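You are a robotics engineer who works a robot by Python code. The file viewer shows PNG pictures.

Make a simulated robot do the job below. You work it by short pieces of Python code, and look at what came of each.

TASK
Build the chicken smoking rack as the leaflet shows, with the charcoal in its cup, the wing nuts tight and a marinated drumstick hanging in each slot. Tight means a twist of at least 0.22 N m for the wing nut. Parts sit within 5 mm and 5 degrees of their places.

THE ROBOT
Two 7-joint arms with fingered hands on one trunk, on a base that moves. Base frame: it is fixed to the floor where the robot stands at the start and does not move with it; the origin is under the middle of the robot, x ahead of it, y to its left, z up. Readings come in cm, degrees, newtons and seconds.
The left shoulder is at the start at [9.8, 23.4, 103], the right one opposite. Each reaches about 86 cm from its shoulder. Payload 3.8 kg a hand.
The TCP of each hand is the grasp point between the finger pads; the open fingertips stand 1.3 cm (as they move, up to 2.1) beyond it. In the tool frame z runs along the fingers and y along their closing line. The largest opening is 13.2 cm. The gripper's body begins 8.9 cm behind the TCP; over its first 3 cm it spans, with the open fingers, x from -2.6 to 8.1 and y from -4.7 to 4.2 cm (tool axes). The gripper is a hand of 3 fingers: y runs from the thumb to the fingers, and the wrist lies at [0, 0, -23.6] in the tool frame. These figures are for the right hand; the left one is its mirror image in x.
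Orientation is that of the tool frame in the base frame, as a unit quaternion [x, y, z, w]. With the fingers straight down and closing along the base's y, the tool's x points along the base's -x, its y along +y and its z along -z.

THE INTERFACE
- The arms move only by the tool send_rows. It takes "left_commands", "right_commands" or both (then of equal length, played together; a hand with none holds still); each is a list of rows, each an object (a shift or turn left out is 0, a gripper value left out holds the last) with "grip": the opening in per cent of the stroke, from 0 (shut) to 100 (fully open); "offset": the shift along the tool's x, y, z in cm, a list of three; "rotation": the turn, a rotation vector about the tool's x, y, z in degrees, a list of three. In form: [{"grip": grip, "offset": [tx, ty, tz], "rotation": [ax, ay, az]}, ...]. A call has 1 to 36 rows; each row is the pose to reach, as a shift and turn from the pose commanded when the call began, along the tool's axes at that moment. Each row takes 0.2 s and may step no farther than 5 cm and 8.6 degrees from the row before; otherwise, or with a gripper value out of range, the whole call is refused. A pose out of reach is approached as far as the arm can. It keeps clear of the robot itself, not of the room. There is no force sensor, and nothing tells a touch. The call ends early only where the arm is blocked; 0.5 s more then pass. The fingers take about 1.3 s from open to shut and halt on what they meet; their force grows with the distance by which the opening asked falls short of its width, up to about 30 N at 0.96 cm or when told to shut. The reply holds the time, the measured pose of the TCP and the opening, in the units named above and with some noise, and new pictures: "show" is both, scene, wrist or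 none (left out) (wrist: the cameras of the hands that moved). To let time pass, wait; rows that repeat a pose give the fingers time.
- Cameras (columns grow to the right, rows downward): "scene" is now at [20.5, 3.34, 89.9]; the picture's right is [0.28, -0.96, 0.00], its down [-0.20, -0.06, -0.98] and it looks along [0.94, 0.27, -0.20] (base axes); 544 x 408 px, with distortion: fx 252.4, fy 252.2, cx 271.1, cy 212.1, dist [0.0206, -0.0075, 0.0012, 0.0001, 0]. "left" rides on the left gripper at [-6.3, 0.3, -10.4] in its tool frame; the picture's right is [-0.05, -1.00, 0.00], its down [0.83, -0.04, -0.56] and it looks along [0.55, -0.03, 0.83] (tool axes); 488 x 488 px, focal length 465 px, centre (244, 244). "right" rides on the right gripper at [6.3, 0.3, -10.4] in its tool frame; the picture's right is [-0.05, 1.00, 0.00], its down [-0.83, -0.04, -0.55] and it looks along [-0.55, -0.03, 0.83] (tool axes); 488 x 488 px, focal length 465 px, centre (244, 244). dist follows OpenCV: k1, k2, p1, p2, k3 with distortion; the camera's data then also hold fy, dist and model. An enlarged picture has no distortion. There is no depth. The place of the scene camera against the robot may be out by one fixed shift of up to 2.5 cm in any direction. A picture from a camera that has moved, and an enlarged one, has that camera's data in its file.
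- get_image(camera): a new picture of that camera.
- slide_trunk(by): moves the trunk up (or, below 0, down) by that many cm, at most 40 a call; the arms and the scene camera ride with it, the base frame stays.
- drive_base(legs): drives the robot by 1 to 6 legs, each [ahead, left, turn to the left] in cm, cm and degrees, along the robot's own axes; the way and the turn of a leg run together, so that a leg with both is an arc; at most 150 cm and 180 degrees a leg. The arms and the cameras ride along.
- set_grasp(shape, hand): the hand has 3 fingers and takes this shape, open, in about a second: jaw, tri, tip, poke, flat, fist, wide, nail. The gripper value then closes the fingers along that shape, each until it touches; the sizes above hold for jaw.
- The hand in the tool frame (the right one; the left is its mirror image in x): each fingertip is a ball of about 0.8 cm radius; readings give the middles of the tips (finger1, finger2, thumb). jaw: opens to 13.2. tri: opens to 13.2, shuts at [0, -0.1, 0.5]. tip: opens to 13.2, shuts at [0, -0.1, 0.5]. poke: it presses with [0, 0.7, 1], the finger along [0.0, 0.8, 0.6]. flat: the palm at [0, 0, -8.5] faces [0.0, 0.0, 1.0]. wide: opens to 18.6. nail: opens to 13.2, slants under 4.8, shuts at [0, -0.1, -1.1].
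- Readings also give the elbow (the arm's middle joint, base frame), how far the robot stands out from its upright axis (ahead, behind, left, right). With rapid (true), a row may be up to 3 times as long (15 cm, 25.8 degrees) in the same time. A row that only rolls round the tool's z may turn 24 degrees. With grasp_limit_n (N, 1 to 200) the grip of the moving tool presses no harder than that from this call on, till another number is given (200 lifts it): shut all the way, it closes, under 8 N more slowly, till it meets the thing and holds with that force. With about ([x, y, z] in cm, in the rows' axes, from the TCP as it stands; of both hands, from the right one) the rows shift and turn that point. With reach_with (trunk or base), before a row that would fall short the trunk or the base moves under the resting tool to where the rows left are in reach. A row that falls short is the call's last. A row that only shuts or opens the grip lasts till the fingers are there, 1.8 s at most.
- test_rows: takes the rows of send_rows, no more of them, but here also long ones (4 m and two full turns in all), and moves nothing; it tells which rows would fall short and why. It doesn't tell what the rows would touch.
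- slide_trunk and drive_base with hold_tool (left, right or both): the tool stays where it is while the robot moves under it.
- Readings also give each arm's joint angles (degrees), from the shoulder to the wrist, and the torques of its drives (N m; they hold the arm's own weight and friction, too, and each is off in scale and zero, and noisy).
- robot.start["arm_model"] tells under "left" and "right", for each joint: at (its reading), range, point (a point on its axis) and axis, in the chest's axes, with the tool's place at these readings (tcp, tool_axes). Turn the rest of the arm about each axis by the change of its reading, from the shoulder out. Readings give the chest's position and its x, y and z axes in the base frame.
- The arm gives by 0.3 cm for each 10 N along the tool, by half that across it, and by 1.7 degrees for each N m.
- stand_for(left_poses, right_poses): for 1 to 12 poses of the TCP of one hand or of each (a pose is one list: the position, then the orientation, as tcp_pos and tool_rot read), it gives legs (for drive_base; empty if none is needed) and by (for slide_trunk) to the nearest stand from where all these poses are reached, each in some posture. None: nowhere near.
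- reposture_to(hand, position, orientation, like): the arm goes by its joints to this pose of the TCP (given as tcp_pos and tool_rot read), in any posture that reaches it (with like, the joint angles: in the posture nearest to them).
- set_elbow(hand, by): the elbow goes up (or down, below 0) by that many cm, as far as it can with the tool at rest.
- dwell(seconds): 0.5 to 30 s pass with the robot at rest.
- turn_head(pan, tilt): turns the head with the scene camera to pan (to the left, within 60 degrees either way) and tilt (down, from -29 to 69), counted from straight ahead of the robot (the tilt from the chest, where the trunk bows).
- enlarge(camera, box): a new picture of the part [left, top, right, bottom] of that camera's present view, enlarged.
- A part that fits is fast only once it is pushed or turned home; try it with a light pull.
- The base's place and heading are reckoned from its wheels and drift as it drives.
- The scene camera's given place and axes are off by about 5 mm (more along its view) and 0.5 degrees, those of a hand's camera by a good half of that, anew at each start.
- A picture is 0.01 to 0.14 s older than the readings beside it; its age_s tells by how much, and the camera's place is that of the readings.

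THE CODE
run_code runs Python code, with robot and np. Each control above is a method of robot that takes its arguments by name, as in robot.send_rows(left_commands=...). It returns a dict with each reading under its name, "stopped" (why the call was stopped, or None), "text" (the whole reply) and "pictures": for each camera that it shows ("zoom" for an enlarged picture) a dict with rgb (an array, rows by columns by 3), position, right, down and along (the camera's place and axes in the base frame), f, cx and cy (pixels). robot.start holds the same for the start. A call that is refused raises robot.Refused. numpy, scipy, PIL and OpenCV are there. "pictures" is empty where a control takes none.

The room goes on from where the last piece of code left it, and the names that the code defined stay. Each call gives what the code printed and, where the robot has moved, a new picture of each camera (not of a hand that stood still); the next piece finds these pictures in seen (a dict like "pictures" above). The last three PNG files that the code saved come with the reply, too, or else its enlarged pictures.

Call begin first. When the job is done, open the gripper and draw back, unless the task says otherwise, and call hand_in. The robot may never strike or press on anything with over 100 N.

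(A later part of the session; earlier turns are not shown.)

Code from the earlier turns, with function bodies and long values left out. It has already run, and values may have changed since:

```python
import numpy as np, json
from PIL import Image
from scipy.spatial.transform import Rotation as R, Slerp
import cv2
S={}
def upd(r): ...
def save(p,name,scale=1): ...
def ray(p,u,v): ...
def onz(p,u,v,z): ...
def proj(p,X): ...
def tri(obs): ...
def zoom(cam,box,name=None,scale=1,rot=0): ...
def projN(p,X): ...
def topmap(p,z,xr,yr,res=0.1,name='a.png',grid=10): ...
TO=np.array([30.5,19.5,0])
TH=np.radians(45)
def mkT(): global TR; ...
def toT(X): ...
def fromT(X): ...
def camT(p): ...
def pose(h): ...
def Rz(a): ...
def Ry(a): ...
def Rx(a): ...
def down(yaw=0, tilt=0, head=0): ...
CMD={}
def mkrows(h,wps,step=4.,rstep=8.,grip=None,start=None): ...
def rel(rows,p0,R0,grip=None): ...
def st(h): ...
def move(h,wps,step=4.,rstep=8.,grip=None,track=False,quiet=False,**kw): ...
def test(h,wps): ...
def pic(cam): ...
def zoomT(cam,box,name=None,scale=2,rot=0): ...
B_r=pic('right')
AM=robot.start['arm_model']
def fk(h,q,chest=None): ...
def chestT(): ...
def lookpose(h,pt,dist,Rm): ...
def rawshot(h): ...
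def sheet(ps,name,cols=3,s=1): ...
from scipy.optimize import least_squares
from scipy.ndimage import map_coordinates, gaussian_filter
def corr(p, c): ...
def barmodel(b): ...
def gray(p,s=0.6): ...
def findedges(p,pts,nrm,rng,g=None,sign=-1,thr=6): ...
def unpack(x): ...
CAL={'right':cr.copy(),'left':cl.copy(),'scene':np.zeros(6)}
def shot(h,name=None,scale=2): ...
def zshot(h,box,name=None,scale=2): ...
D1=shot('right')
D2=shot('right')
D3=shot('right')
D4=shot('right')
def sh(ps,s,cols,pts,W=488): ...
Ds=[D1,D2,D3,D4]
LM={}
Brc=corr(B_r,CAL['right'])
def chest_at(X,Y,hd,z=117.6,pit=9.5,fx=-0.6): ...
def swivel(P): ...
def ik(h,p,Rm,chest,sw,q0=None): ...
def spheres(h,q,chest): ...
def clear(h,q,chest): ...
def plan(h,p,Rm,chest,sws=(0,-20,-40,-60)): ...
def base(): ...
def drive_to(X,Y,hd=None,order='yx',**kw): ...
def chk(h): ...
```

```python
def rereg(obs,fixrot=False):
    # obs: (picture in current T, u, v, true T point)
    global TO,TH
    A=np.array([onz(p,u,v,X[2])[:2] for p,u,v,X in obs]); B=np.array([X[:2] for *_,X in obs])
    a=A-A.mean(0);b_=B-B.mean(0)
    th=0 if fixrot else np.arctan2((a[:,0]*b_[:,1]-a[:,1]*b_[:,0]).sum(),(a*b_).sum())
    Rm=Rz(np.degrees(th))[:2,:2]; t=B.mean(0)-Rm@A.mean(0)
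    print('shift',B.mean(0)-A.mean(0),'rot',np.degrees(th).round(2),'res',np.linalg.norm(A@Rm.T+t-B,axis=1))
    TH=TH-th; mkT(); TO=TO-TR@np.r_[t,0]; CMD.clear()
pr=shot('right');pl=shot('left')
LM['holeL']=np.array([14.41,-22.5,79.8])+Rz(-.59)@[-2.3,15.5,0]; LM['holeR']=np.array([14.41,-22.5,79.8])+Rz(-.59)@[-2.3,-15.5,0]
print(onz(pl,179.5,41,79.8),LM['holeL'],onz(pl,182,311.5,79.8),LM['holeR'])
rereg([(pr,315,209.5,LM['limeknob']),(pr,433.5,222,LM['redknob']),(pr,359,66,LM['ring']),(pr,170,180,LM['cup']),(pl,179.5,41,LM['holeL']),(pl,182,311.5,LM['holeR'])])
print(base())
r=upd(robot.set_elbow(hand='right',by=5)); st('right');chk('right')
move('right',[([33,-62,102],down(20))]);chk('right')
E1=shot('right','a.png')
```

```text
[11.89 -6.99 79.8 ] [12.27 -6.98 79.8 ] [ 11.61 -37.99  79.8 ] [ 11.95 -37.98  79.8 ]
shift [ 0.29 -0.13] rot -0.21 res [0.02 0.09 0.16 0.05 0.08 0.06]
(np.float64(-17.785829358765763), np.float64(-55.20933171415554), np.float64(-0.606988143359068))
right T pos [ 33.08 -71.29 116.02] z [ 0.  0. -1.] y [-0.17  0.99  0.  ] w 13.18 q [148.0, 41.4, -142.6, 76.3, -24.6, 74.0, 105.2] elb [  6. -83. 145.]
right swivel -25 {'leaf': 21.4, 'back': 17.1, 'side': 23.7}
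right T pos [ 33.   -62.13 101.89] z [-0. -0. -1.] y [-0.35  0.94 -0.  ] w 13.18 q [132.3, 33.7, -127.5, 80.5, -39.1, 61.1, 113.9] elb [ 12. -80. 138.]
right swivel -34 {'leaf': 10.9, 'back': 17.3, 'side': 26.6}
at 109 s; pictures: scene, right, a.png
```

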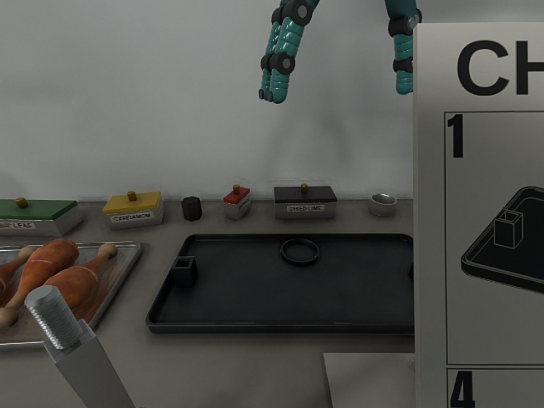

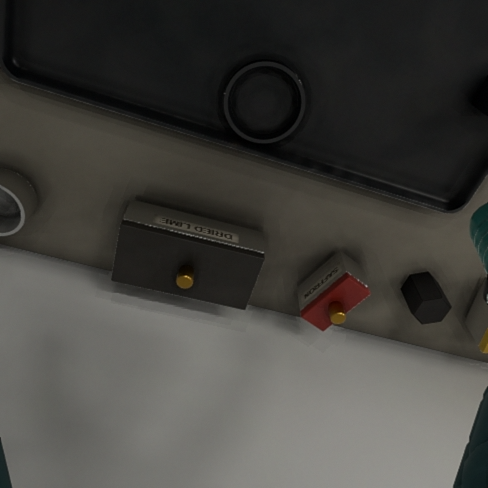

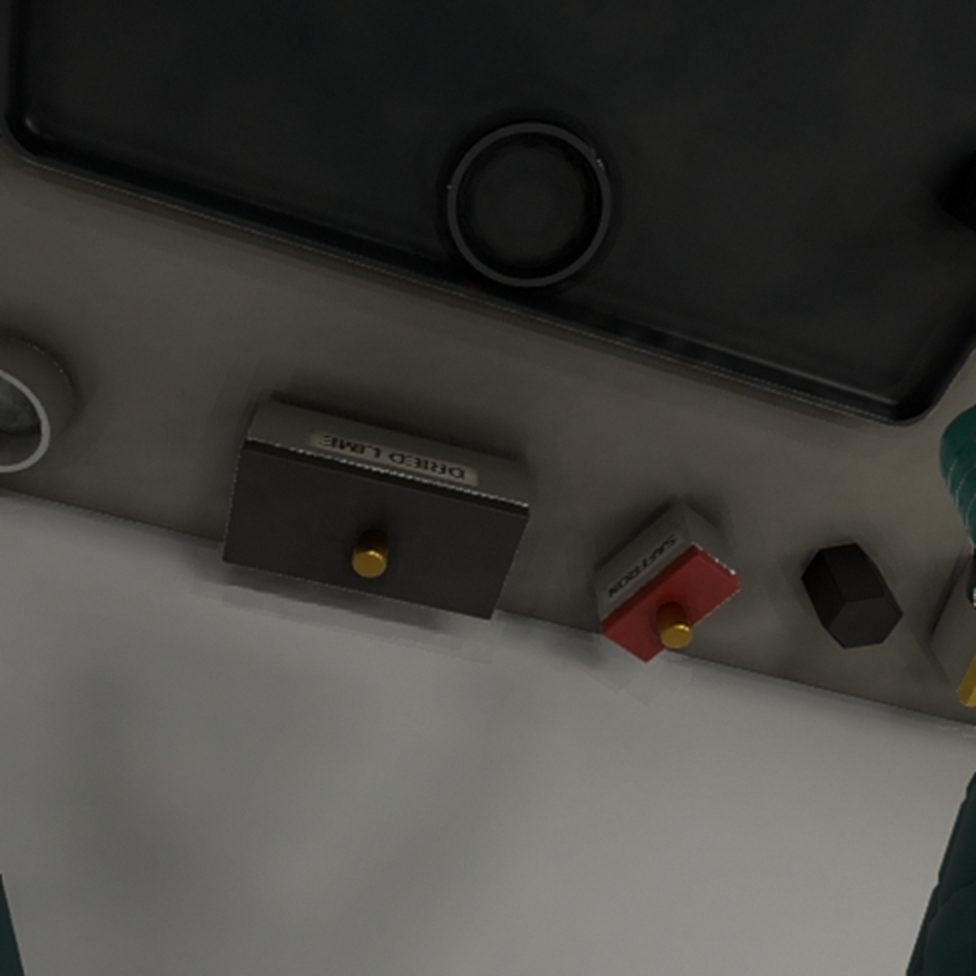

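```python
def zat(h,X,half,name=None,scale=2):
    # zoom on the 3D point X with +-half cm
    p=shot(h); uv=proj(p,X); d=(np.array(X)-p['position'])@p['along']; s=max(half*p['f']/d,20)
    H,W=p['rgb'].shape[:2]; sx=min(s*W/H,W/2); sy=min(s,H/2)
    u=np.clip(uv[0],sx,W-sx); v=np.clip(uv[1],sy,H-sy)
    return zshot(h,[round(u-sx),round(v-sy),round(u+sx),round(v+sy)],name,scale)
def circ(c,r_,n=48,Rm=np.eye(3)):
    a=np.linspace(0,2*np.pi,n+1); return np.array(c)+np.c_[r_*np.cos(a),r_*np.sin(a),0*a]@Rm.T
def bright(rgb,g=0.6):
    x=(rgb/255.)**g; x=x/np.percentile(x,99.7); return (np.clip(x,0,1)*255).astype(np.uint8)
def over(p,lines=(),pts=(),s=2,g=0.7,col=(0,255,0)):
    im=cv2.resize(bright(p['rgb'],g),None,fx=s,fy=s,interpolation=cv2.INTER_CUBIC)
    for L in lines:
        u,v=projN(p,np.array(L,float)); xy=np.c_[(u+.5)*s-.5,(v+.5)*s-.5]
        cv2.polylines(im,[np.round(xy*16).astype(np.int32)],False,col,1,cv2.LINE_AA,4)
    for X in pts:
        uv=(proj(p,X)+.5)*s-.5; cv2.drawMarker(im,tuple(int(round(a)) for a in uv),(255,0,0),cv2.MARKER_CROSS,12,1)
    return im
def fitrim(ps,c,r_,rng=0.35,fixz=False):
    c=np.array(c,float)
    for it in range(3):
        obs=[]
        for p in ps:
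            g=gaussian_filter(p['rgb'].astype(float).mean(2),1.2)
            for a in np.linspace(0,2*np.pi,60,endpoint=False):
                ts=np.arange(-rng,rng,.005); d=np.array([np.cos(a),np.sin(a),0])
                u,v=projN(p,c+np.outer(r_+ts,d))
                if u.min()<2 or v.min()<2 or u.max()>g.shape[1]-3 or v.max()>g.shape[0]-3: continue
                pr=map_coordinates(g,[v,u],order=1); k=np.r_[-np.ones(12),np.ones(36)*24/36,-np.ones(12)]
                sc=np.convolve(np.pad(pr,30,mode='edge'),k,'same')[30:-30]; j=np.argmax(sc); obs.append((p,u[j],v[j]))
        O=np.array([ray(*o)[0] for o in obs]);Dr=np.array([ray(*o)[1] for o in obs])
        def f(x):
            z=c[2] if fixz else x[2]
            X=O+Dr*((z-O[:,2])/Dr[:,2])[:,None]; return np.r_[np.linalg.norm(X[:,:2]-x[:2],axis=1)-x[3],1e-3*(x[2]-c[2])]
        s=least_squares(f,np.r_[c,r_],loss='cauchy',f_scale=0.03); c=s.x[:3]; r_=s.x[3]
    print('rim',c,round(r_,3),'med',np.median(np.abs(s.fun)).round(3)); return c,r_
Er=[zat('right',LM['ring'],4)]
move('right',[([34,-60,93],down(10,25,0))]);chk('right'); upd(robot.dwell(seconds=.5))
Er.append(zat('right',LM['ring'],4))
move('right',[([38,-70,95],down(0,0,0))]);chk('right'); upd(robot.dwell(seconds=.5))
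Ec=[zat('right',LM['cup'],4)]
move('right',[([44,-77,90],down(0,18,0))]);chk('right'); upd(robot.dwell(seconds=.5))
Ec.append(zat('right',LM['cup'],4))
rc,rr=fitrim(Er,LM['ring'],2.7); cc,crr=fitrim(Ec,LM['cup'],2.15)
sheet([over(p,[circ(rc,rr)],s=1.5) for p in Er]+[over(p,[circ(cc,crr)],s=1.5) for p in Ec],'a.png',2)
```

```text
right T pos [ 34.14 -59.85  93.04] z [ 0.42 -0.   -0.91] y [-0.15  0.99 -0.08] w 13.18 q [140.2, 15.4, -147.2, 100.5, -73.7, 17.6, 172.7] elb [ 10. -70. 139.]
right swivel -7 {'leaf': 5.8, 'back': 21.4, 'side': 27.7}
right T pos [ 37.89 -70.12  95.09] z [ 0.    0.01 -1.  ] y [-0.    1.    0.01] w 13.18 q [119.3, 38.2, -127.2, 72.7, -45.7, 59.4, 125.1] elb [ 15. -84. 132.]
right swivel -38 {'leaf': 12.4, 'back': 12.3, 'side': 22.3}
right T pos [ 44.04 -76.84  89.92] z [ 0.31 -0.   -0.95] y [ 0.  1. -0.] w 13.18 q [111.6, 44.6, -127.5, 76.5, -68.8, 39.5, 134.4] elb [ 15. -89. 129.]
right swivel -40 {'leaf': 14.2, 'back': 9.8, 'side': 17.7}
rim [ 36.29 -59.27  79.31] 2.76 med 0.015
rim [ 49.92 -77.18  80.68] 2.284 med 0.029
at 115 s; pictures: scene, right, a.png
```

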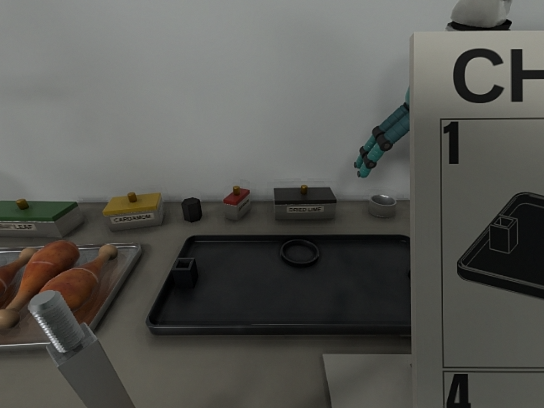

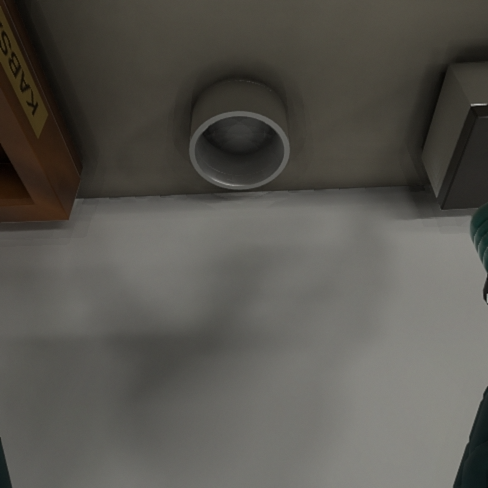

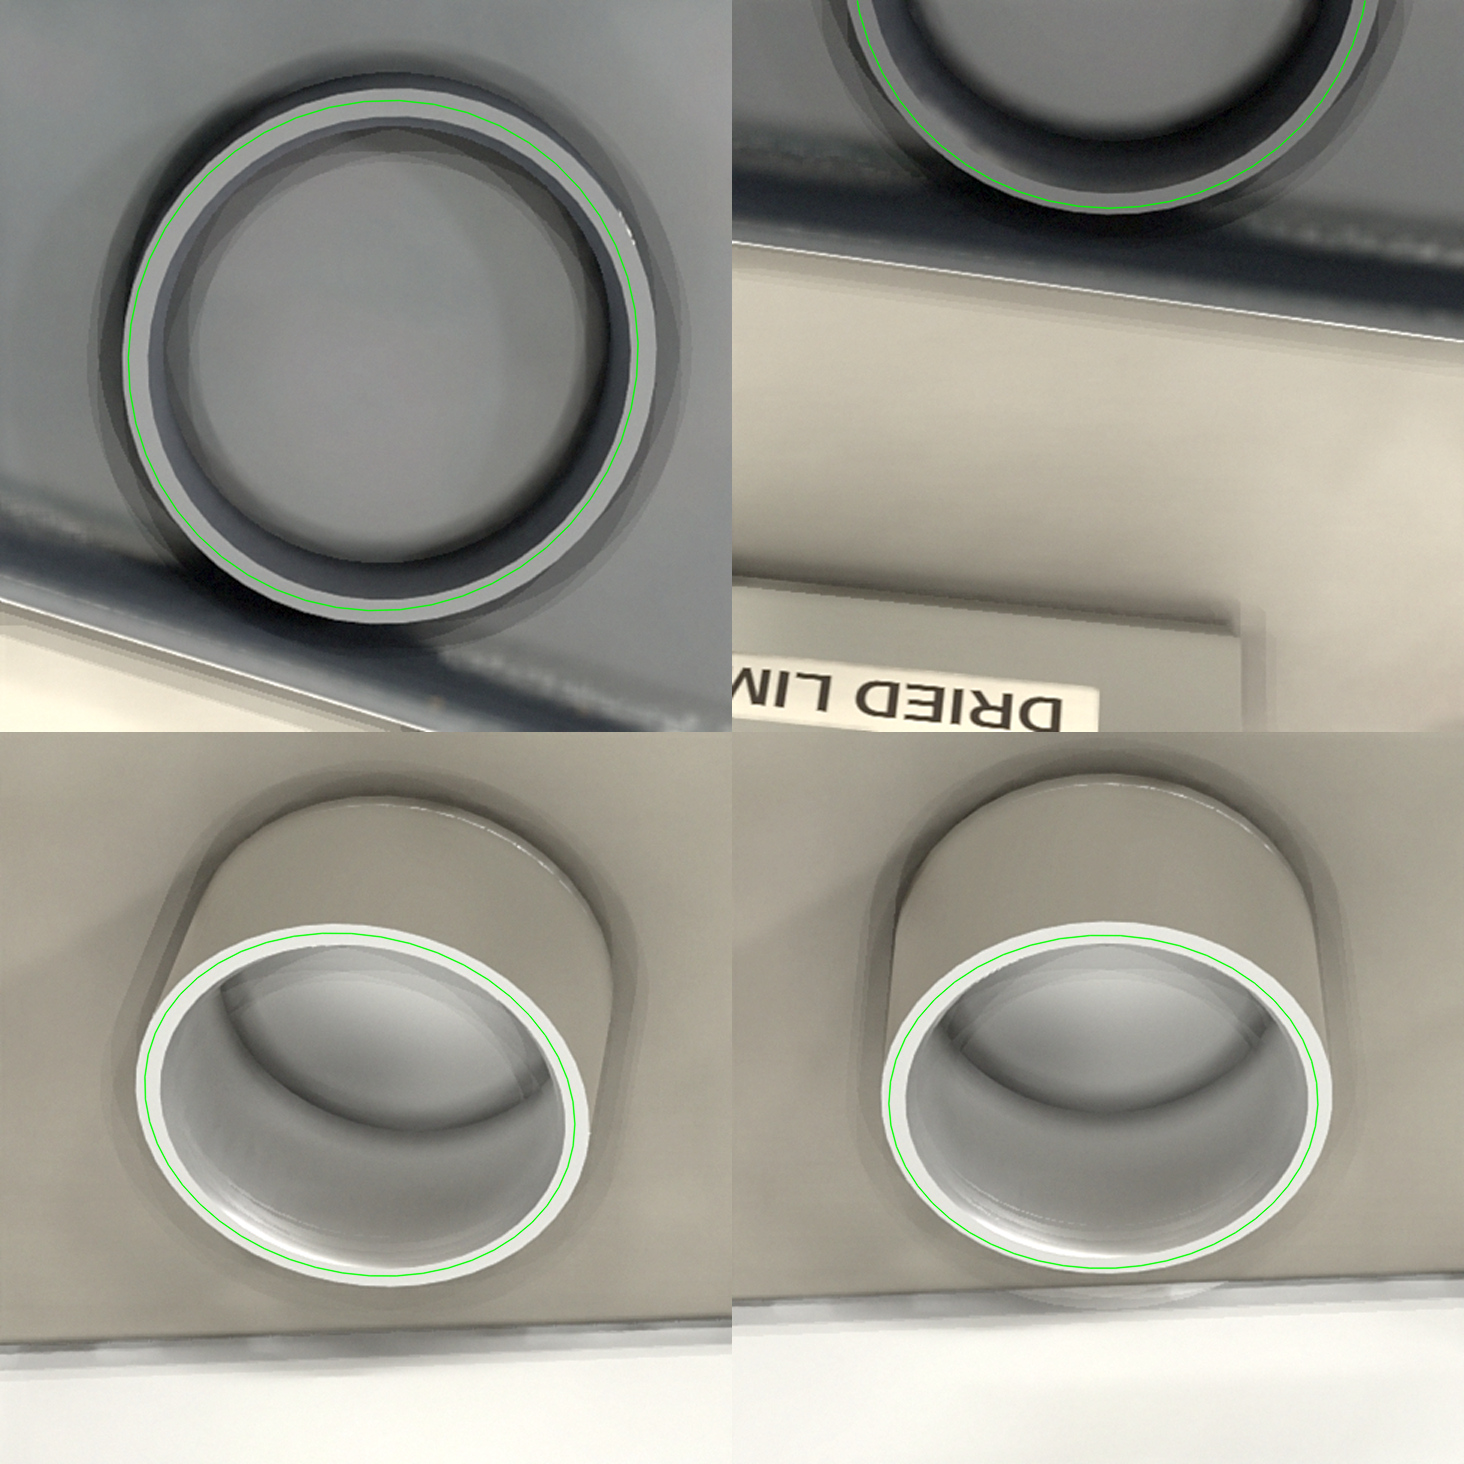

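```python
def grip(h,g,n=1,**kw):
    r=upd(robot.send_rows(**{h+'_commands':[{'grip':float(g)}]*n},**kw)); return r
ims=[]
for shape in('jaw','tri','tip','nail'):
    if shape!='jaw': upd(robot.set_grasp(shape=shape,hand='right'))
    for g in(70,50,35,20,10,0):
        grip('right',g,2); print(shape,g,S['right_grip_width'],S['right_fingertips'])
        if g in(35,10): ims.append(shot('right'))
upd(robot.set_grasp(shape='jaw',hand='right'))
sheet([bright(p['rgb']) for p in ims],'a.png',4,0.8)
print(fitrim(Er+[D1,D3,D4],LM['ring'],2.7,0.3),fitrim(Ec+[D1,D2,D3,D4],[50,-77.2,80.4],2.28,0.3))
```

```text
jaw 70 9.07 [[1.21, 5.37, 0.61], [-1.26, 5.4, 0.63], [0.02, -5.44, 0.39]]
jaw 50 6.58 [[1.13, 4.13, 0.5], [-1.22, 4.06, 0.5], [0.0, -4.15, 0.43]]
jaw 35 4.56 [[1.18, 2.92, 0.52], [-1.22, 2.97, 0.47], [0.03, -3.25, 0.35]]
jaw 20 2.57 [[1.24, 2.07, 0.48], [-1.23, 2.09, 0.43], [-0.02, -2.1, 0.43]]
jaw 10 1.32 [[1.23, 1.39, 0.52], [-1.18, 1.38, 0.55], [0.0, -1.46, 0.4]]
jaw 0 0.01 [[1.21, -0.06, 0.32], [-1.2, 0.0, 0.32], [-0.03, 0.0, -0.04]]
tri 70 9.15 [[1.26, 5.46, 0.53], [-1.23, 5.41, 0.47], [-0.02, -5.57, 0.39]]
tri 50 6.49 [[1.2, 3.99, 0.49], [-1.21, 4.01, 0.46], [0.0, -4.21, 0.39]]
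tri 35 4.59 [[1.26, 3.08, 0.45], [-1.16, 3.18, 0.49], [-0.03, -3.21, 0.43]]
tri 20 2.51 [[1.1, 2.08, 0.52], [-1.21, 2.11, 0.45], [0.0, -2.19, 0.38]]
tri 10 1.23 [[1.2, 1.38, 0.45], [-1.2, 1.46, 0.5], [0.03, -1.55, 0.46]]
tri 0 0.02 [[1.22, 0.03, 0.3], [-1.27, 0.01, 0.31], [-0.05, 0.04, 0.04]]
tip 70 9.32 [[1.24, 5.36, 0.56], [-1.19, 5.42, 0.57], [0.0, -5.5, 0.41]]
tip 50 6.59 [[1.25, 4.13, 0.49], [-1.23, 4.12, 0.49], [-0.06, -4.27, 0.44]]
tip 35 4.32 [[1.19, 2.94, 0.57], [-1.25, 3.01, 0.49], [0.03, -2.77, 0.24]]
tip 20 2.52 [[1.12, 1.88, 0.31], [-1.26, 1.96, 0.41], [-0.01, -1.93, 0.22]]
tip 10 1.26 [[1.26, 1.49, 0.58], [-1.21, 1.4, 0.54], [-0.01, -1.54, 0.41]]
tip 0 0.0 [[1.27, 0.13, 0.36], [-1.12, 0.13, 0.4], [0.05, -0.15, 0.02]]
nail 70 9.03 [[1.25, 5.37, 0.58], [-1.17, 5.39, 0.48], [-0.01, -5.47, 0.4]]
nail 50 6.61 [[1.2, 4.15, 0.07], [-1.19, 4.08, 0.14], [-0.04, -4.12, -0.01]]
nail 35 4.73 [[1.14, 2.97, -1.11], [-1.15, 2.94, -1.15], [0.02, -3.29, -1.17]]
nail 20 2.74 [[1.18, 2.06, -1.02], [-1.2, 2.03, -1.02], [0.03, -2.27, -1.21]]
nail 10 1.25 [[1.27, 1.38, -1.13], [-1.22, 1.35, -1.14], [0.05, -1.58, -1.23]]
nail 0 0.0 [[1.17, 0.11, -1.29], [-1.25, 0.14, -1.27], [-0.01, -0.17, -1.45]]
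rim [ 36.34 -59.28  79.24] 2.758 med 0.038
rim [ 50.07 -77.17  80.55] 2.279 med 0.038
(array([ 36.34, -59.28,  79.24]), np.float64(2.758109988781419)) (array([ 50.07, -77.17,  80.55]), np.float64(2.2790745194449302))
at 152 s; pictures: scene, right, a.png
```

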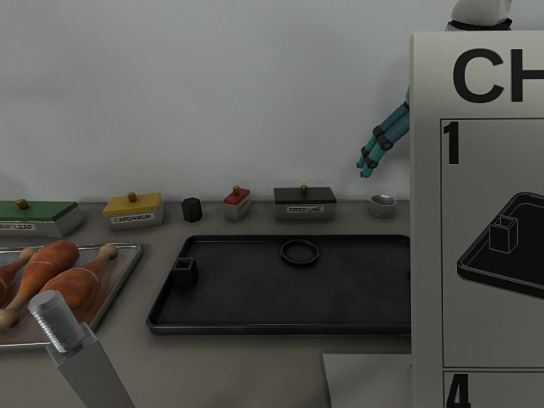

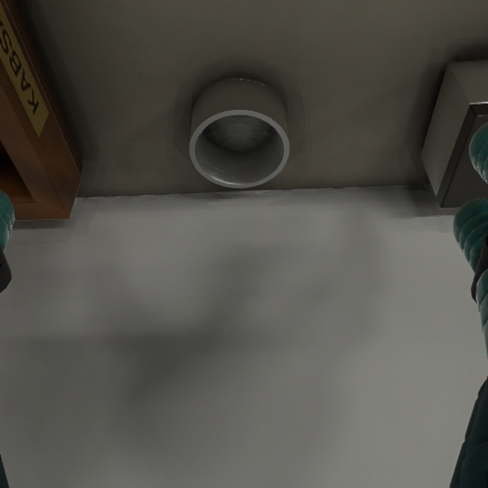

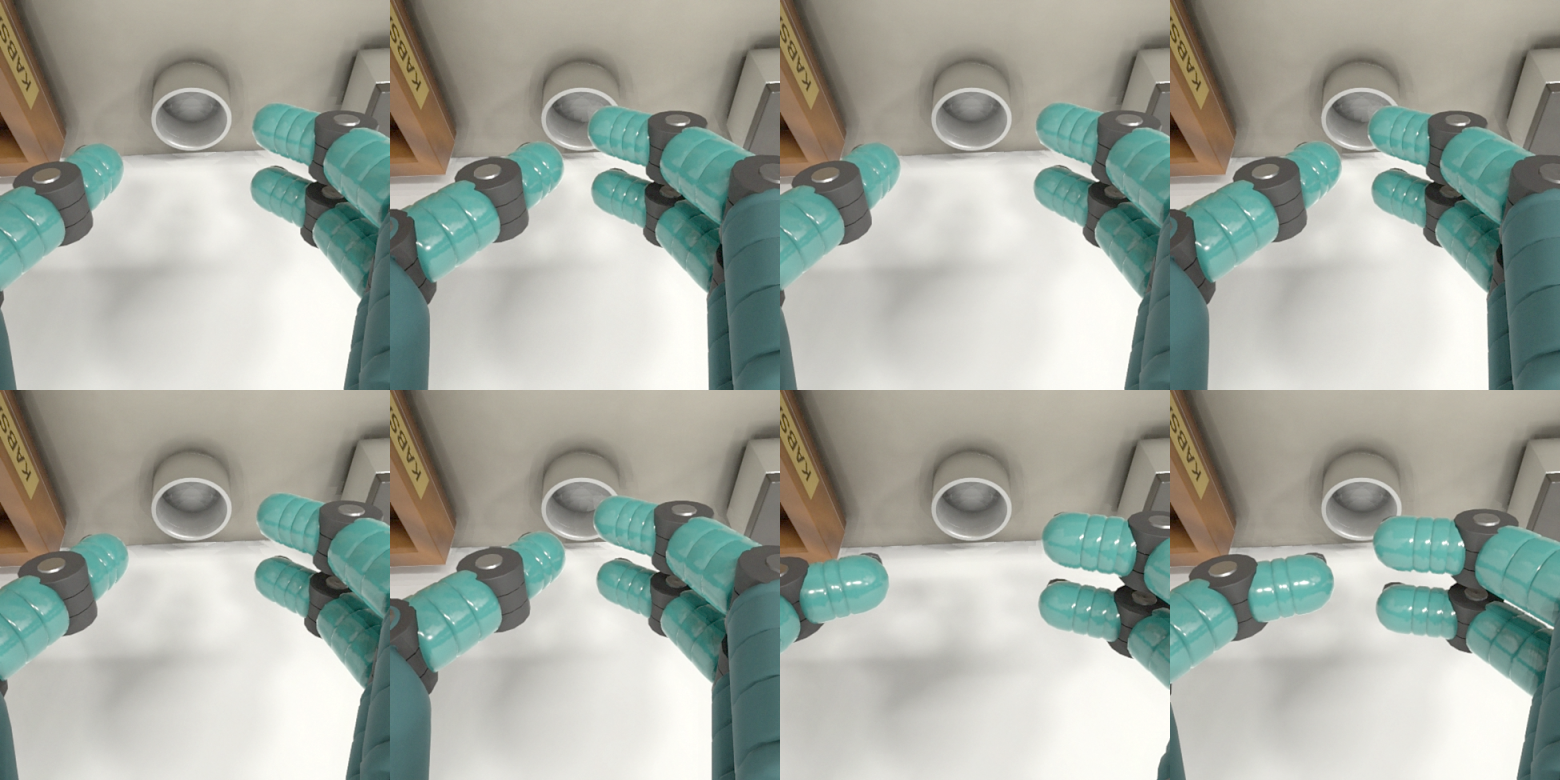

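```python
def fine(h,p,Rm,tol=0.06,n=3,**kw):
    # small corrections from the measured pose
    p=np.array(p,float)
    for i in range(n):
        pm,Rmm=pose(h); e=p-pm; er=R.from_matrix(Rm@Rmm.T)
        if np.linalg.norm(e)<tol and np.degrees(er.magnitude())<0.25: break
        r=upd(robot.send_rows(**{h+'_commands':rel([(p,Rm)]*2,pm,Rmm)},**kw))
    CMD[h]=(p,Rm); print('fine err',pose(h)[0]-p,round(np.degrees(R.from_matrix(Rm@pose(h)[1].T).magnitude()),2))
def tips(h):
    p,Rm=pose(h); return np.array(S[h+'_fingertips'])@Rm.T+p
grip('right',50,2)
Rg=down(0,15,0); cup=np.array([50.05,-77.17,79.85]); pg=cup-Rg[:,2]*0.47
move('right',[(pg+[0,0,5],Rg)],step=2.5); chk('right')
fine('right',pg+[0,0,5],Rg)
test('right',[(pg,Rg)])
p1=zat('right',[50.05,-77.17,80.5],5)
Image.fromarray(over(p1,[circ([50.05,-77.17,80.55],2.28),circ([50.05,-77.17,77.9],2.4)])).save('a.png')
```

```text
right T pos [ 50.05 -77.18  85.62] z [ 0.26 -0.   -0.96] y [ 0.  1. -0.] w 6.56 q [97.3, 32.8, -117.6, 43.9, -59.5, 49.8, 113.9] elb [ 17. -85. 120.]
right swivel -47 {'leaf': 10.0, 'back': 3.4, 'side': 21.9}
fine err [ 0.1   0.07 -0.19] 0.06
every row is in reach
right fingertips at the last pose, as now bent (base frame): [[116.5, 2.2, 79.5], [118.1, 3.9, 80.2], [123.2, -2.8, 80.0]]
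at 157 s; pictures: scene, right, a.png
```

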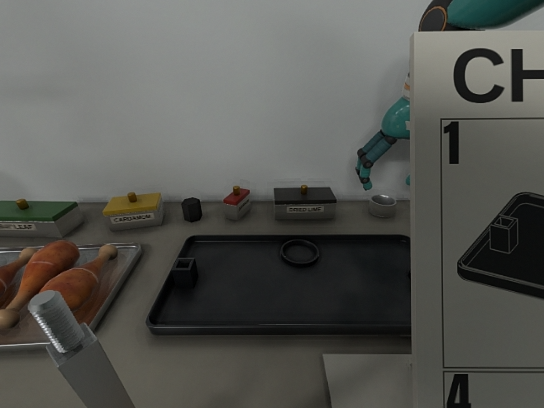

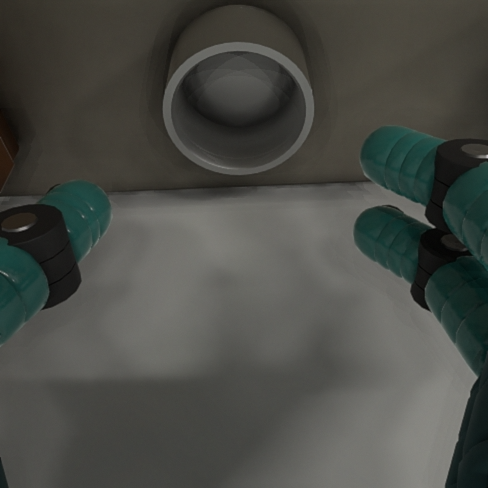

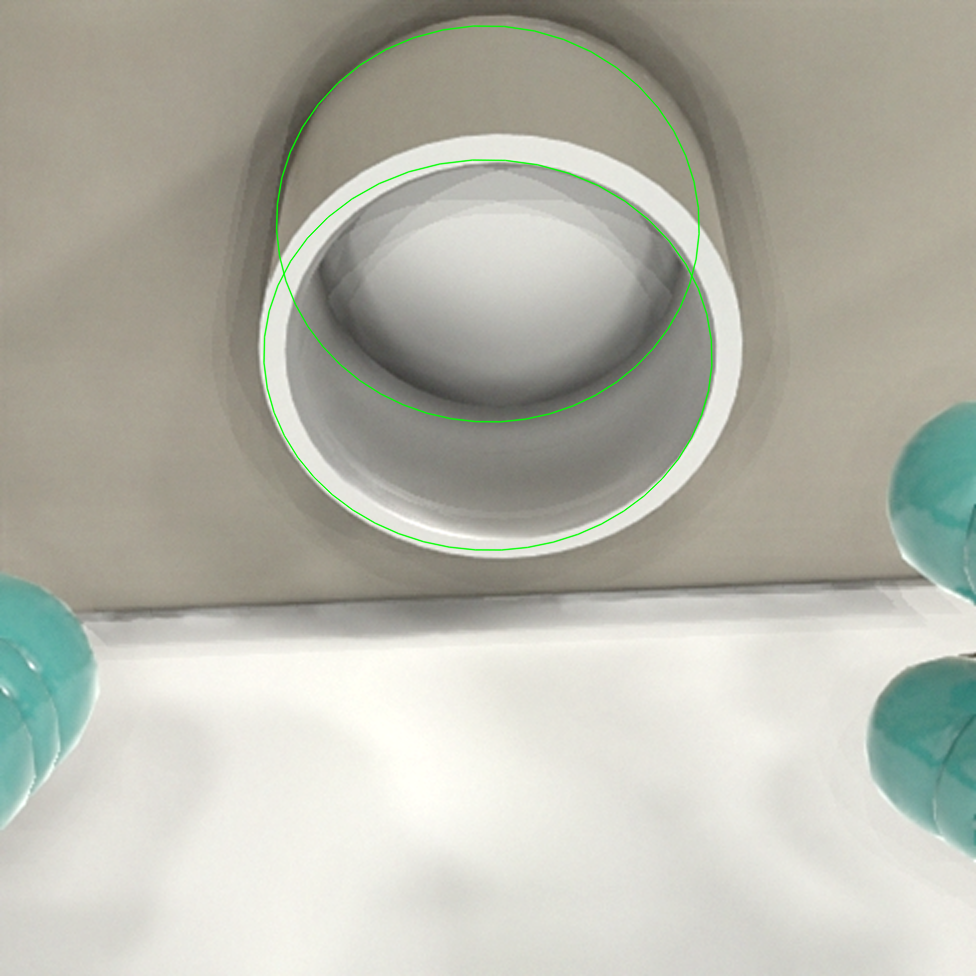

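```python
L=[]
for i in range(6):
    r=upd(robot.dwell(seconds=0.5)); p,Rm=pose('right'); pc=shot('right')
    print(p,np.degrees(R.from_matrix(Rm@Rg.T).as_rotvec()),Rm.T@(pc['position']-p),fk('right',S['right_joint angles'])[0],chestT()[0])
for d in([0,0,.1],[0,0,.1],[0,0,.1],[0,0,-.1],[0,0,-.1],[0,0,-.1],[0,.1,0],[0,.1,0],[0,-.1,0],[0,-.1,0],[.1,0,0],[-.1,0,0]):
    upd(robot.send_rows(right_commands=[{'offset':list(map(float,Rg.T@d))}])); print(d,pose('right')[0],S['time_s'])
```

```text
[ 50.03 -77.12  85.13] [0.   0.06 0.01] [  6.1    0.49 -10.51] [ 50.08 -77.21  85.22] [-18.8  -55.33 118.17]
[ 50.03 -77.12  85.13] [0.   0.06 0.01] [  6.09   0.49 -10.52] [ 50.08 -77.21  85.22] [-18.8  -55.33 118.17]
[ 50.03 -77.12  85.13] [0.   0.06 0.01] [  6.1    0.49 -10.51] [ 50.08 -77.21  85.22] [-18.8  -55.33 118.17]
[ 50.03 -77.12  85.13] [0.   0.06 0.01] [  6.1    0.49 -10.51] [ 50.08 -77.21  85.22] [-18.8  -55.33 118.17]
[ 50.03 -77.12  85.13] [0.   0.06 0.01] [  6.1    0.49 -10.51] [ 50.08 -77.21  85.22] [-18.8  -55.33 118.17]
[ 50.04 -77.11  85.13] [0.   0.06 0.01] [  6.1    0.49 -10.52] [ 50.08 -77.21  85.22] [-18.8  -55.33 118.17]
[0, 0, 0.1] [ 49.97 -77.25  85.31] 160.9
[0, 0, 0.1] [ 50.05 -77.3   85.33] 161.3
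[0, 0, 0.1] [ 49.95 -77.23  85.51] 161.9
[0, 0, -0.1] [ 49.98 -77.3   85.38] 162.3
[0, 0, -0.1] [ 49.99 -77.29  85.39] 162.6
[0, 0, -0.1] [ 49.84 -77.25  85.07] 163.1
[0, 0.1, 0] [ 49.97 -77.01  85.14] 163.7
[0, 0.1, 0] [ 49.95 -76.89  85.23] 164.2
[0, -0.1, 0] [ 49.94 -77.01  85.12] 164.6
[0, -0.1, 0] [ 49.91 -77.17  85.09] 165.2
[0.1, 0, 0] [ 49.97 -77.22  85.2 ] 165.8
[-0.1, 0, 0] [ 49.81 -77.19  85.19] 166.4
at 166 s; pictures: scene
```

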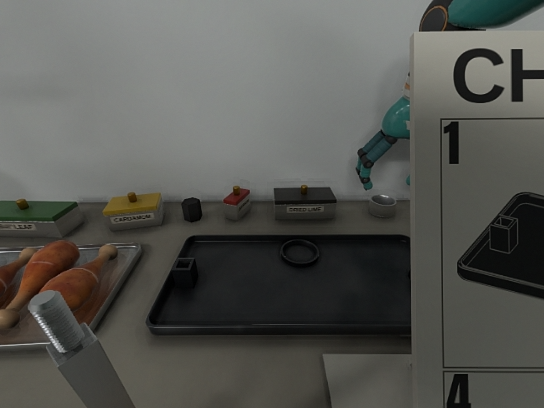

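```python
import io,contextlib
def q_(f,*a,**k):
    with contextlib.redirect_stdout(io.StringIO()): return f(*a,**k)
cum=np.zeros(3); T=[]
for d in([0,0,.1],[0,0,.1],[0,0,-.1],[0,0,-.1],[0,.1,0],[0,.1,0],[0,-.1,0],[0,-.1,0],[.1,0,0],[-.1,0,0],[-1,0,0],[1,0,0],[0,1,0],[0,-1,0]):
    upd(robot.send_rows(right_commands=[{'offset':list(map(float,Rg.T@d))}])); cum+=d
    upd(robot.dwell(seconds=.5))
    pc=zshot('right',[120,0,360,240]); p,Rm=pose('right')
    c1,_=q_(fitrim,[pc],[50,-77.1,80.6],2.28,0.35,True)
    # same picture, with the commanded pose
    pc2=dict(pc); dR=Rg@Rm.T; pcmd=np.array([49.9,-77.2,85.17])+cum
    pc2['position']=pcmd+dR@(pc['position']-p)
    for k in('right','down','along'): pc2[k]=dR@pc[k]
    c2,r2=q_(fitrim,[pc2],[50,-77.1,80.6],2.28,0.35,True)
    print(d,p-cum,c1[:2],c2[:2],round(r2,3)); T.append(np.r_[c1[:2],c2[:2]])
print(np.std(T,0),np.mean(T,0))
```

```text
[0, 0, 0.1] [ 49.96 -77.28  85.2 ] [ 49.98 -77.09] [ 49.9  -77.02] 2.32
[0, 0, 0.1] [ 49.95 -77.29  85.08] [ 50.01 -77.02] [ 50.02 -76.93] 2.354
[0, 0, -0.1] [ 49.77 -77.2   85.13] [ 49.94 -77.07] [ 50.11 -77.07] 2.32
[0, 0, -0.1] [ 50.02 -77.23  85.24] [ 50.06 -76.98] [ 49.9  -76.95] 2.315
[0, 0.1, 0] [ 50.08 -77.33  85.2 ] [ 49.85 -77.08] [ 49.65 -76.95] 2.279
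[0, 0.1, 0] [ 49.93 -77.27  85.16] [ 50.07 -77.14] [ 50.06 -77.07] 2.335
[0, -0.1, 0] [ 49.9  -77.16  85.11] [ 49.98 -77.02] [ 50.02 -77.06] 2.344
[0, -0.1, 0] [ 49.9  -77.06  85.11] [ 49.99 -77.03] [ 50.03 -77.16] 2.343
[0.1, 0, 0] [ 50.05 -77.34  85.28] [ 49.98 -77.14] [ 49.76 -77.  ] 2.294
[-0.1, 0, 0] [ 50.15 -77.34  85.29] [ 49.98 -77.14] [ 49.66 -77.  ] 2.289
[-1, 0, 0] [ 49.77 -77.31  85.16] [ 49.88 -77.06] [ 50.03 -76.96] 2.305
[1, 0, 0] [ 49.79 -77.16  85.12] [ 49.99 -77.11] [ 50.14 -77.14] 2.326
[0, 1, 0] [ 49.91 -77.22  85.14] [ 49.76 -77.1 ] [ 49.77 -77.08] 2.312
[0, -1, 0] [ 49.85 -77.23  85.09] [ 49.91 -77.05] [ 50.01 -77.02] 2.354
[0.08 0.05 0.16 0.07] [ 49.96 -77.07  49.93 -77.03]
at 180 s; pictures: scene, 245_zoom.png, 248_zoom.png, 251_zoom.png
```

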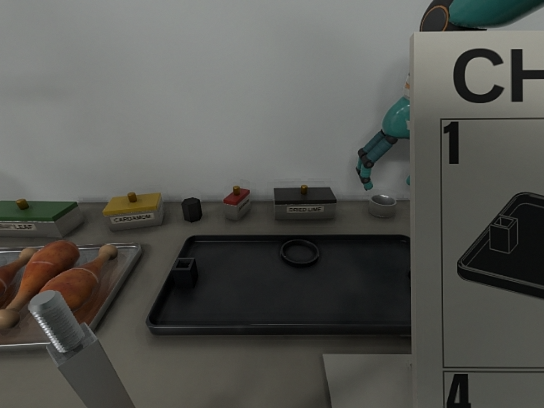

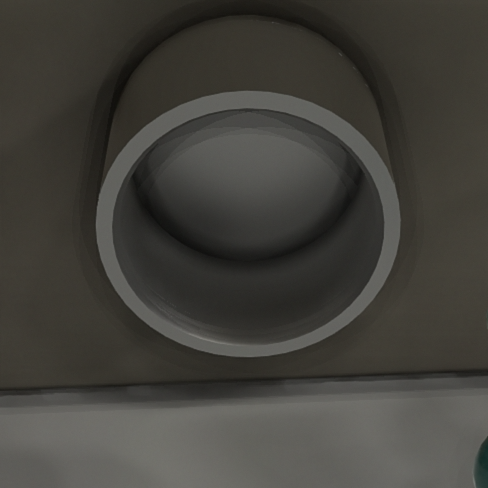

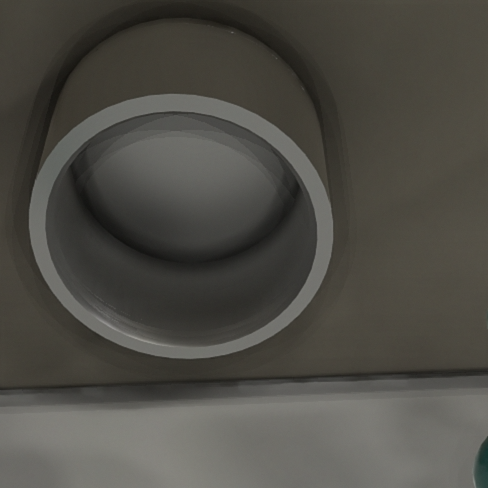

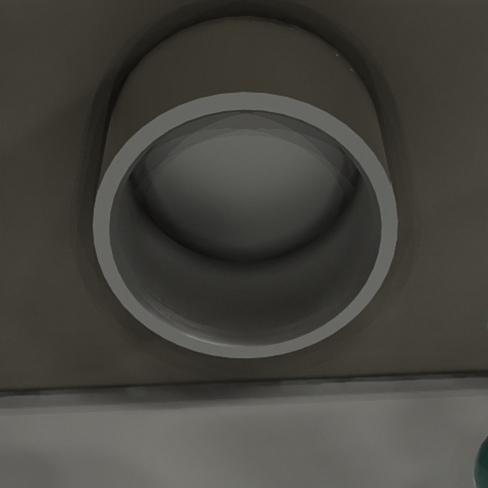

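```python
def go(h,wps,step=4.,rstep=8.,grip=None,k=None,quiet=False,hold=0,tol=1.0,**kw):
    if isinstance(wps,tuple): wps=[wps]
    start=CMD.get(h) or pose(h)
    rows=mkrows(h,wps,step,rstep,start=start); rows+= [rows[-1]]*hold
    cur=start
    while rows:
        n=0
        while n<min(36,len(rows)) and np.degrees(R.from_matrix(cur[1].T@rows[n][1]).magnitude())<170: n+=1
        ch,rows=rows[:n],rows[n:]
        r=upd(robot.send_rows(**{h+'_commands':rel(ch,*cur,grip=grip)},**kw))
        tg=ch[-1]; p,Rm=pose(h)
        e=np.linalg.norm(p-tg[0]); er=R.from_matrix(Rm@tg[1].T); ea=np.degrees(er.magnitude())
        short=[l for l in r['text'].split('\n') if 'short' in l or 'reach' in l or 'block' in l]
        if r['stopped'] or short or e>tol or ea>4:
            print('!! off by',p-tg[0],round(ea,1),short); CMD.pop(h,None); st(h); return False
        kk=k if k is not None else 0.25+min(0.55,np.linalg.norm(tg[0]-cur[0])/30)
        cur=(tg[0]+kk*(p-tg[0]),R.from_rotvec(kk*er.as_rotvec()).as_matrix()@tg[1]); CMD[h]=cur
    if not quiet:
        ch=chestT(); q=S[h+'_joint angles']
        print(h,p,'err',p-tg[0],round(ea,1),'w',S[h+'_grip_width'],'q',np.round(q).astype(int),'sw',round(swivel(fk(h,q)[2])),clear(h,q,ch))
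    return True
CMD.clear()
cup=np.array([49.97,-77.08,79.85]); pg=cup-Rg[:,2]*0.47
go('right',(pg+[0,0,2.2],Rg),step=1.5)
go('right',(pg,Rg),step=1)
print(tips('right'))
p1=zat('scene',cup,7,'a.png')
```

```text
right [ 49.71 -77.13  82.33] err [-0.14 -0.05 -0.17] 0.2 w 6.56 q [  94   30 -116   39  -59   49  112] sw -48 {'leaf': 7.5, 'back': 3.4, 'side': 22.7}
right [ 49.94 -77.07  80.49] err [0.09 0.01 0.19] 0.1 w 6.56 q [  91   27 -116   34  -59   49  110] sw -48 {'leaf': 5.6, 'back': 3.3, 'side': 23.6}
[[ 48.87 -72.91  79.7 ]
 [ 51.26 -73.    80.31]
 [ 49.97 -81.23  80.11]]
at 182 s; pictures: scene, right, a.png
```

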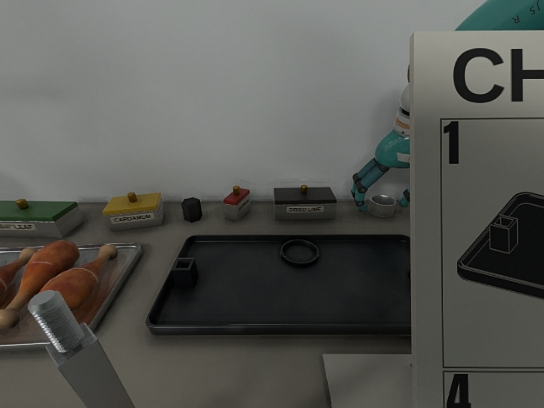

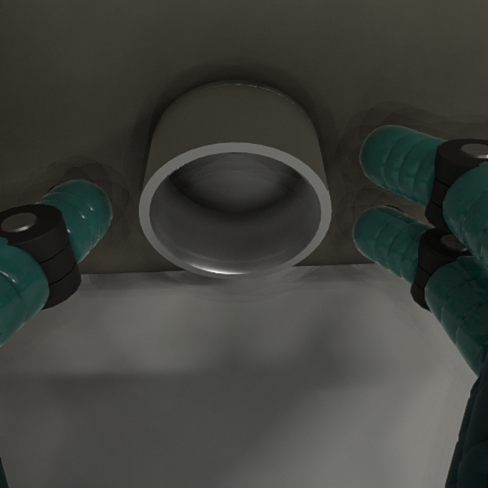

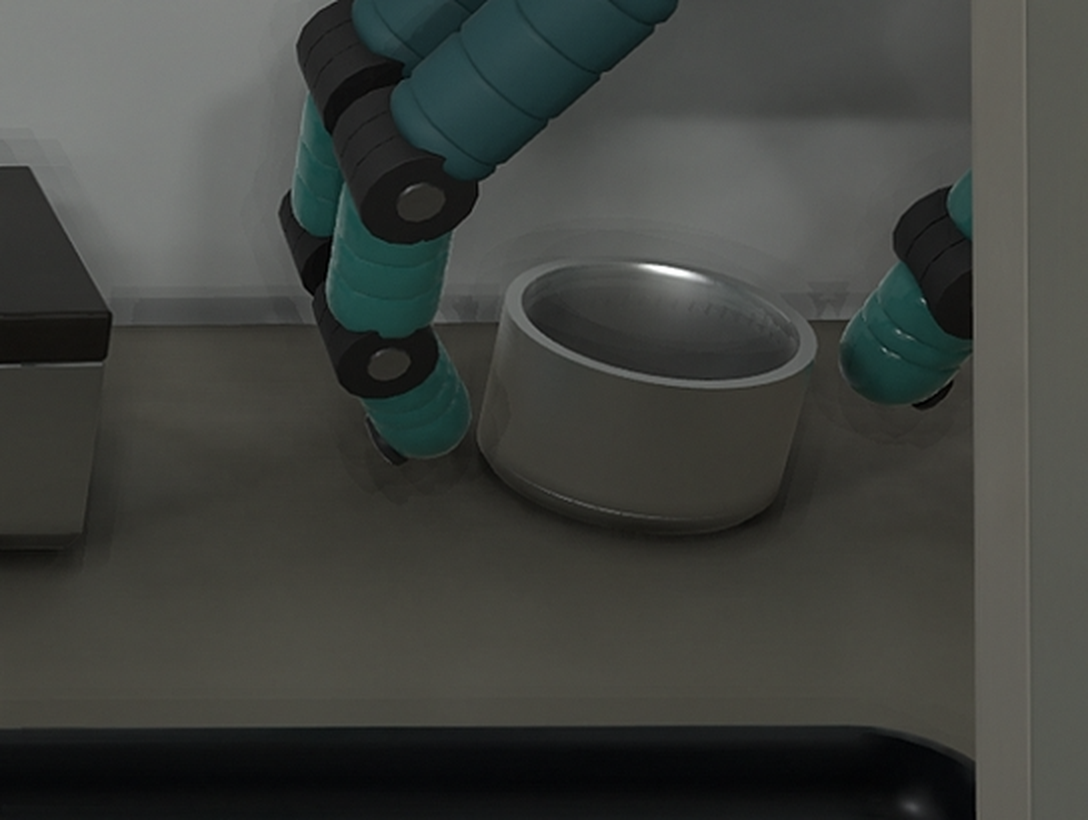

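```python
go('right',(pg+[0,0,-0.1],Rg),step=1)
grip('right',38,2); grip('right',0,2,grasp_limit_n=12)
print(S['right_grip_width'],tips('right'))
pa=shot('right'); Pgrasp=pose('right')
go('right',(pg+[0,0,3],Rg),step=1)
pb=shot('right'); print(S['right_grip_width'])
sheet([pa,pb],'a.png',2,1.5)
```

```text
right [ 49.91 -76.99  80.19] err [ 0.06  0.09 -0.01] 0.1 w 6.56 q [  90   27 -116   34  -59   49  110] sw -48 {'leaf': 5.4, 'back': 3.3, 'side': 23.8}
3.94 [[ 48.94 -74.06  79.29]
 [ 51.25 -74.25  80.03]
 [ 49.94 -79.78  79.82]]
right [ 49.85 -76.99  83.18] err [ 0.    0.09 -0.12] 0.1 w 3.95 q [  94   31 -116   40  -60   50  113] sw -48 {'leaf': 8.2, 'back': 3.5, 'side': 22.5}
3.95
at 186 s; pictures: scene, right, a.png
```

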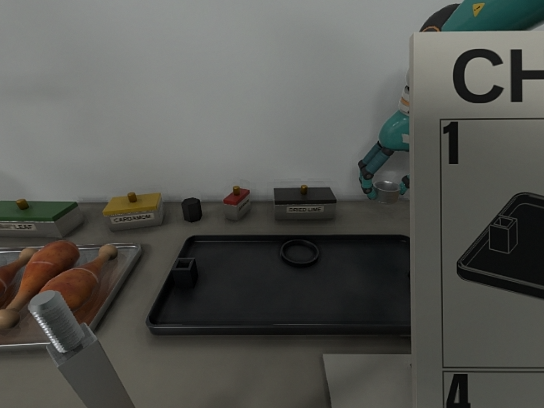

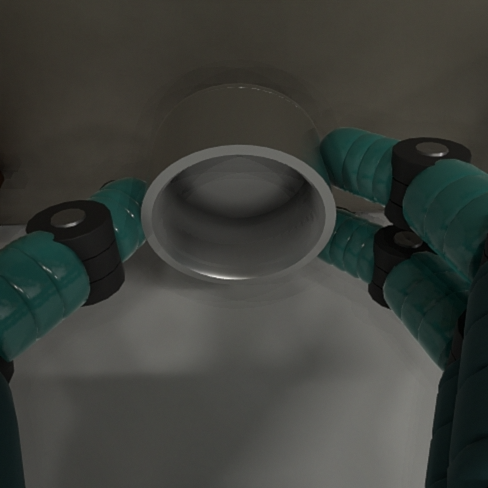

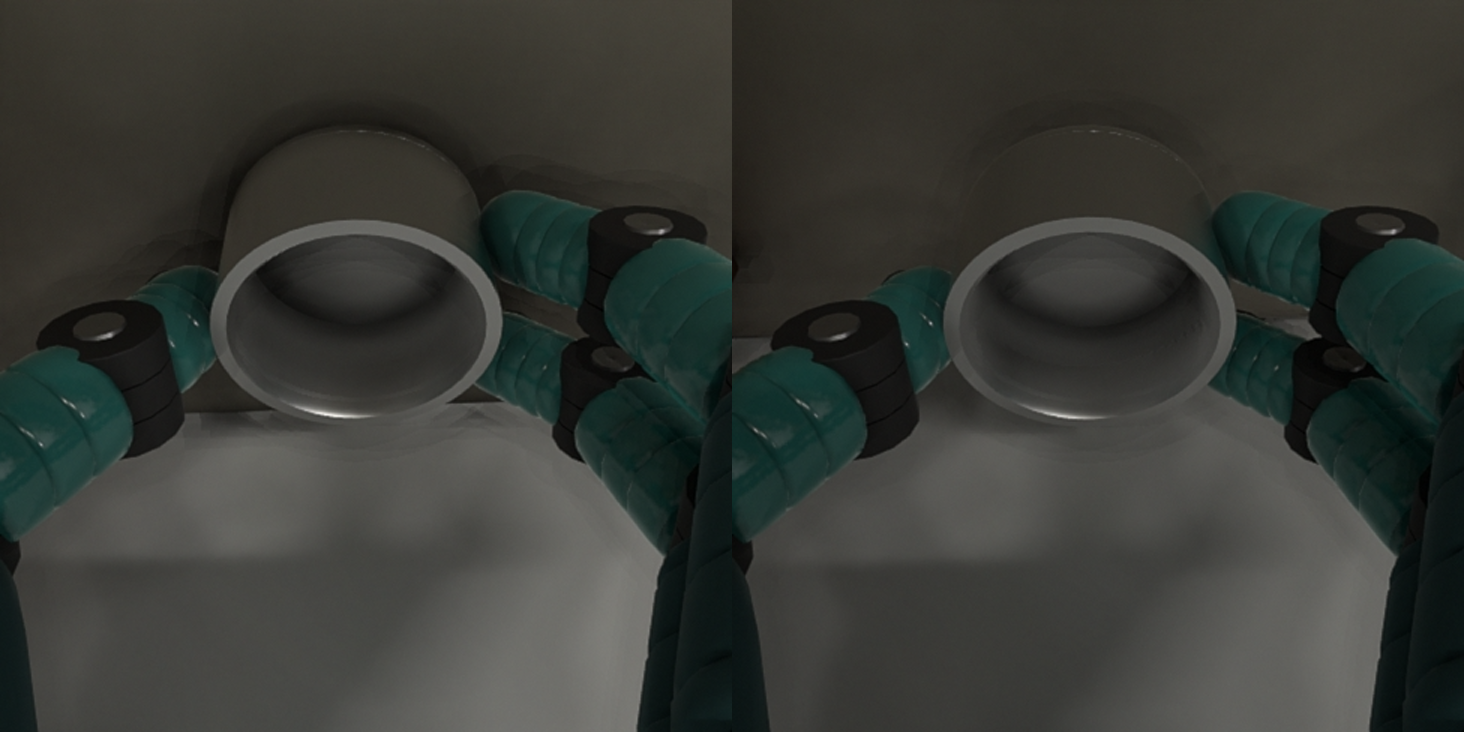

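```python
pz=zshot('right',[120,70,360,310]); p,Rm=pose('right')
c1,r1=fitrim([pz],[49.95,-77.0,83.55],2.3,0.35,True)
cup_in=Rm.T@(c1-p); print(cup_in)
ring=np.array([36.32,-59.28,79.25])
Rp=Rz(20)@Rg
def tcp_for(X,Rm,off): return np.array(X,float)-Rm@off
plan('right',tcp_for([36.32,-59.28,81],Rp,cup_in),Rp,chestT(),(-20,-40))
go('right',[(pg+[-3,0,9],Rg),(tcp_for([38,-60,89],Rp,cup_in),Rp)],step=2.5)
go('right',(tcp_for([36.32,-59.28,83.5],Rp,cup_in),Rp),step=1.5)
pz=zshot('right',[80,0,400,320]); p,Rm=pose('right'); c=p+Rm@cup_in
ps=zat('scene',ring+[0,0,1],6)
sheet([over(pz,[circ(c,2.3),circ(c-[0,0,2.65],2.43),circ(ring,2.76)],s=1.5),over(ps,s=1.5)],'a.png',2)
```

```text
rim [ 49.89 -77.01  83.55] 2.382 med 0.02
[-0.13 -0.02 -0.35]
  sw -20 -20 err 0.00 [ 116.   16. -142.   79.  -54.   21.  131.] elb [ 16. -73. 127.] {'leaf': 7.1, 'back': 17.1, 'side': 27.5}
  sw -40 -40 err 0.00 [ 108.   25. -126.   80.  -79.   33.  143.] elb [ 17. -79. 124.] {'leaf': 6.8, 'back': 17.1, 'side': 27.4}
right [ 38.07 -59.96  88.32] err [ 0.12  0.03 -0.31] 0.2 w 3.95 q [ 114   30 -122   81  -70   40  134] sw -42 {'leaf': 11.7, 'back': 15.3, 'side': 26.0}
right [ 36.28 -59.28  83.18] err [ 0.   -0.    0.05] 0.3 w 3.95 q [ 111   26 -126   81  -76   34  141] sw -39 {'leaf': 8.1, 'back': 17.0, 'side': 27.5}
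at 190 s; pictures: scene, right, a.png
```

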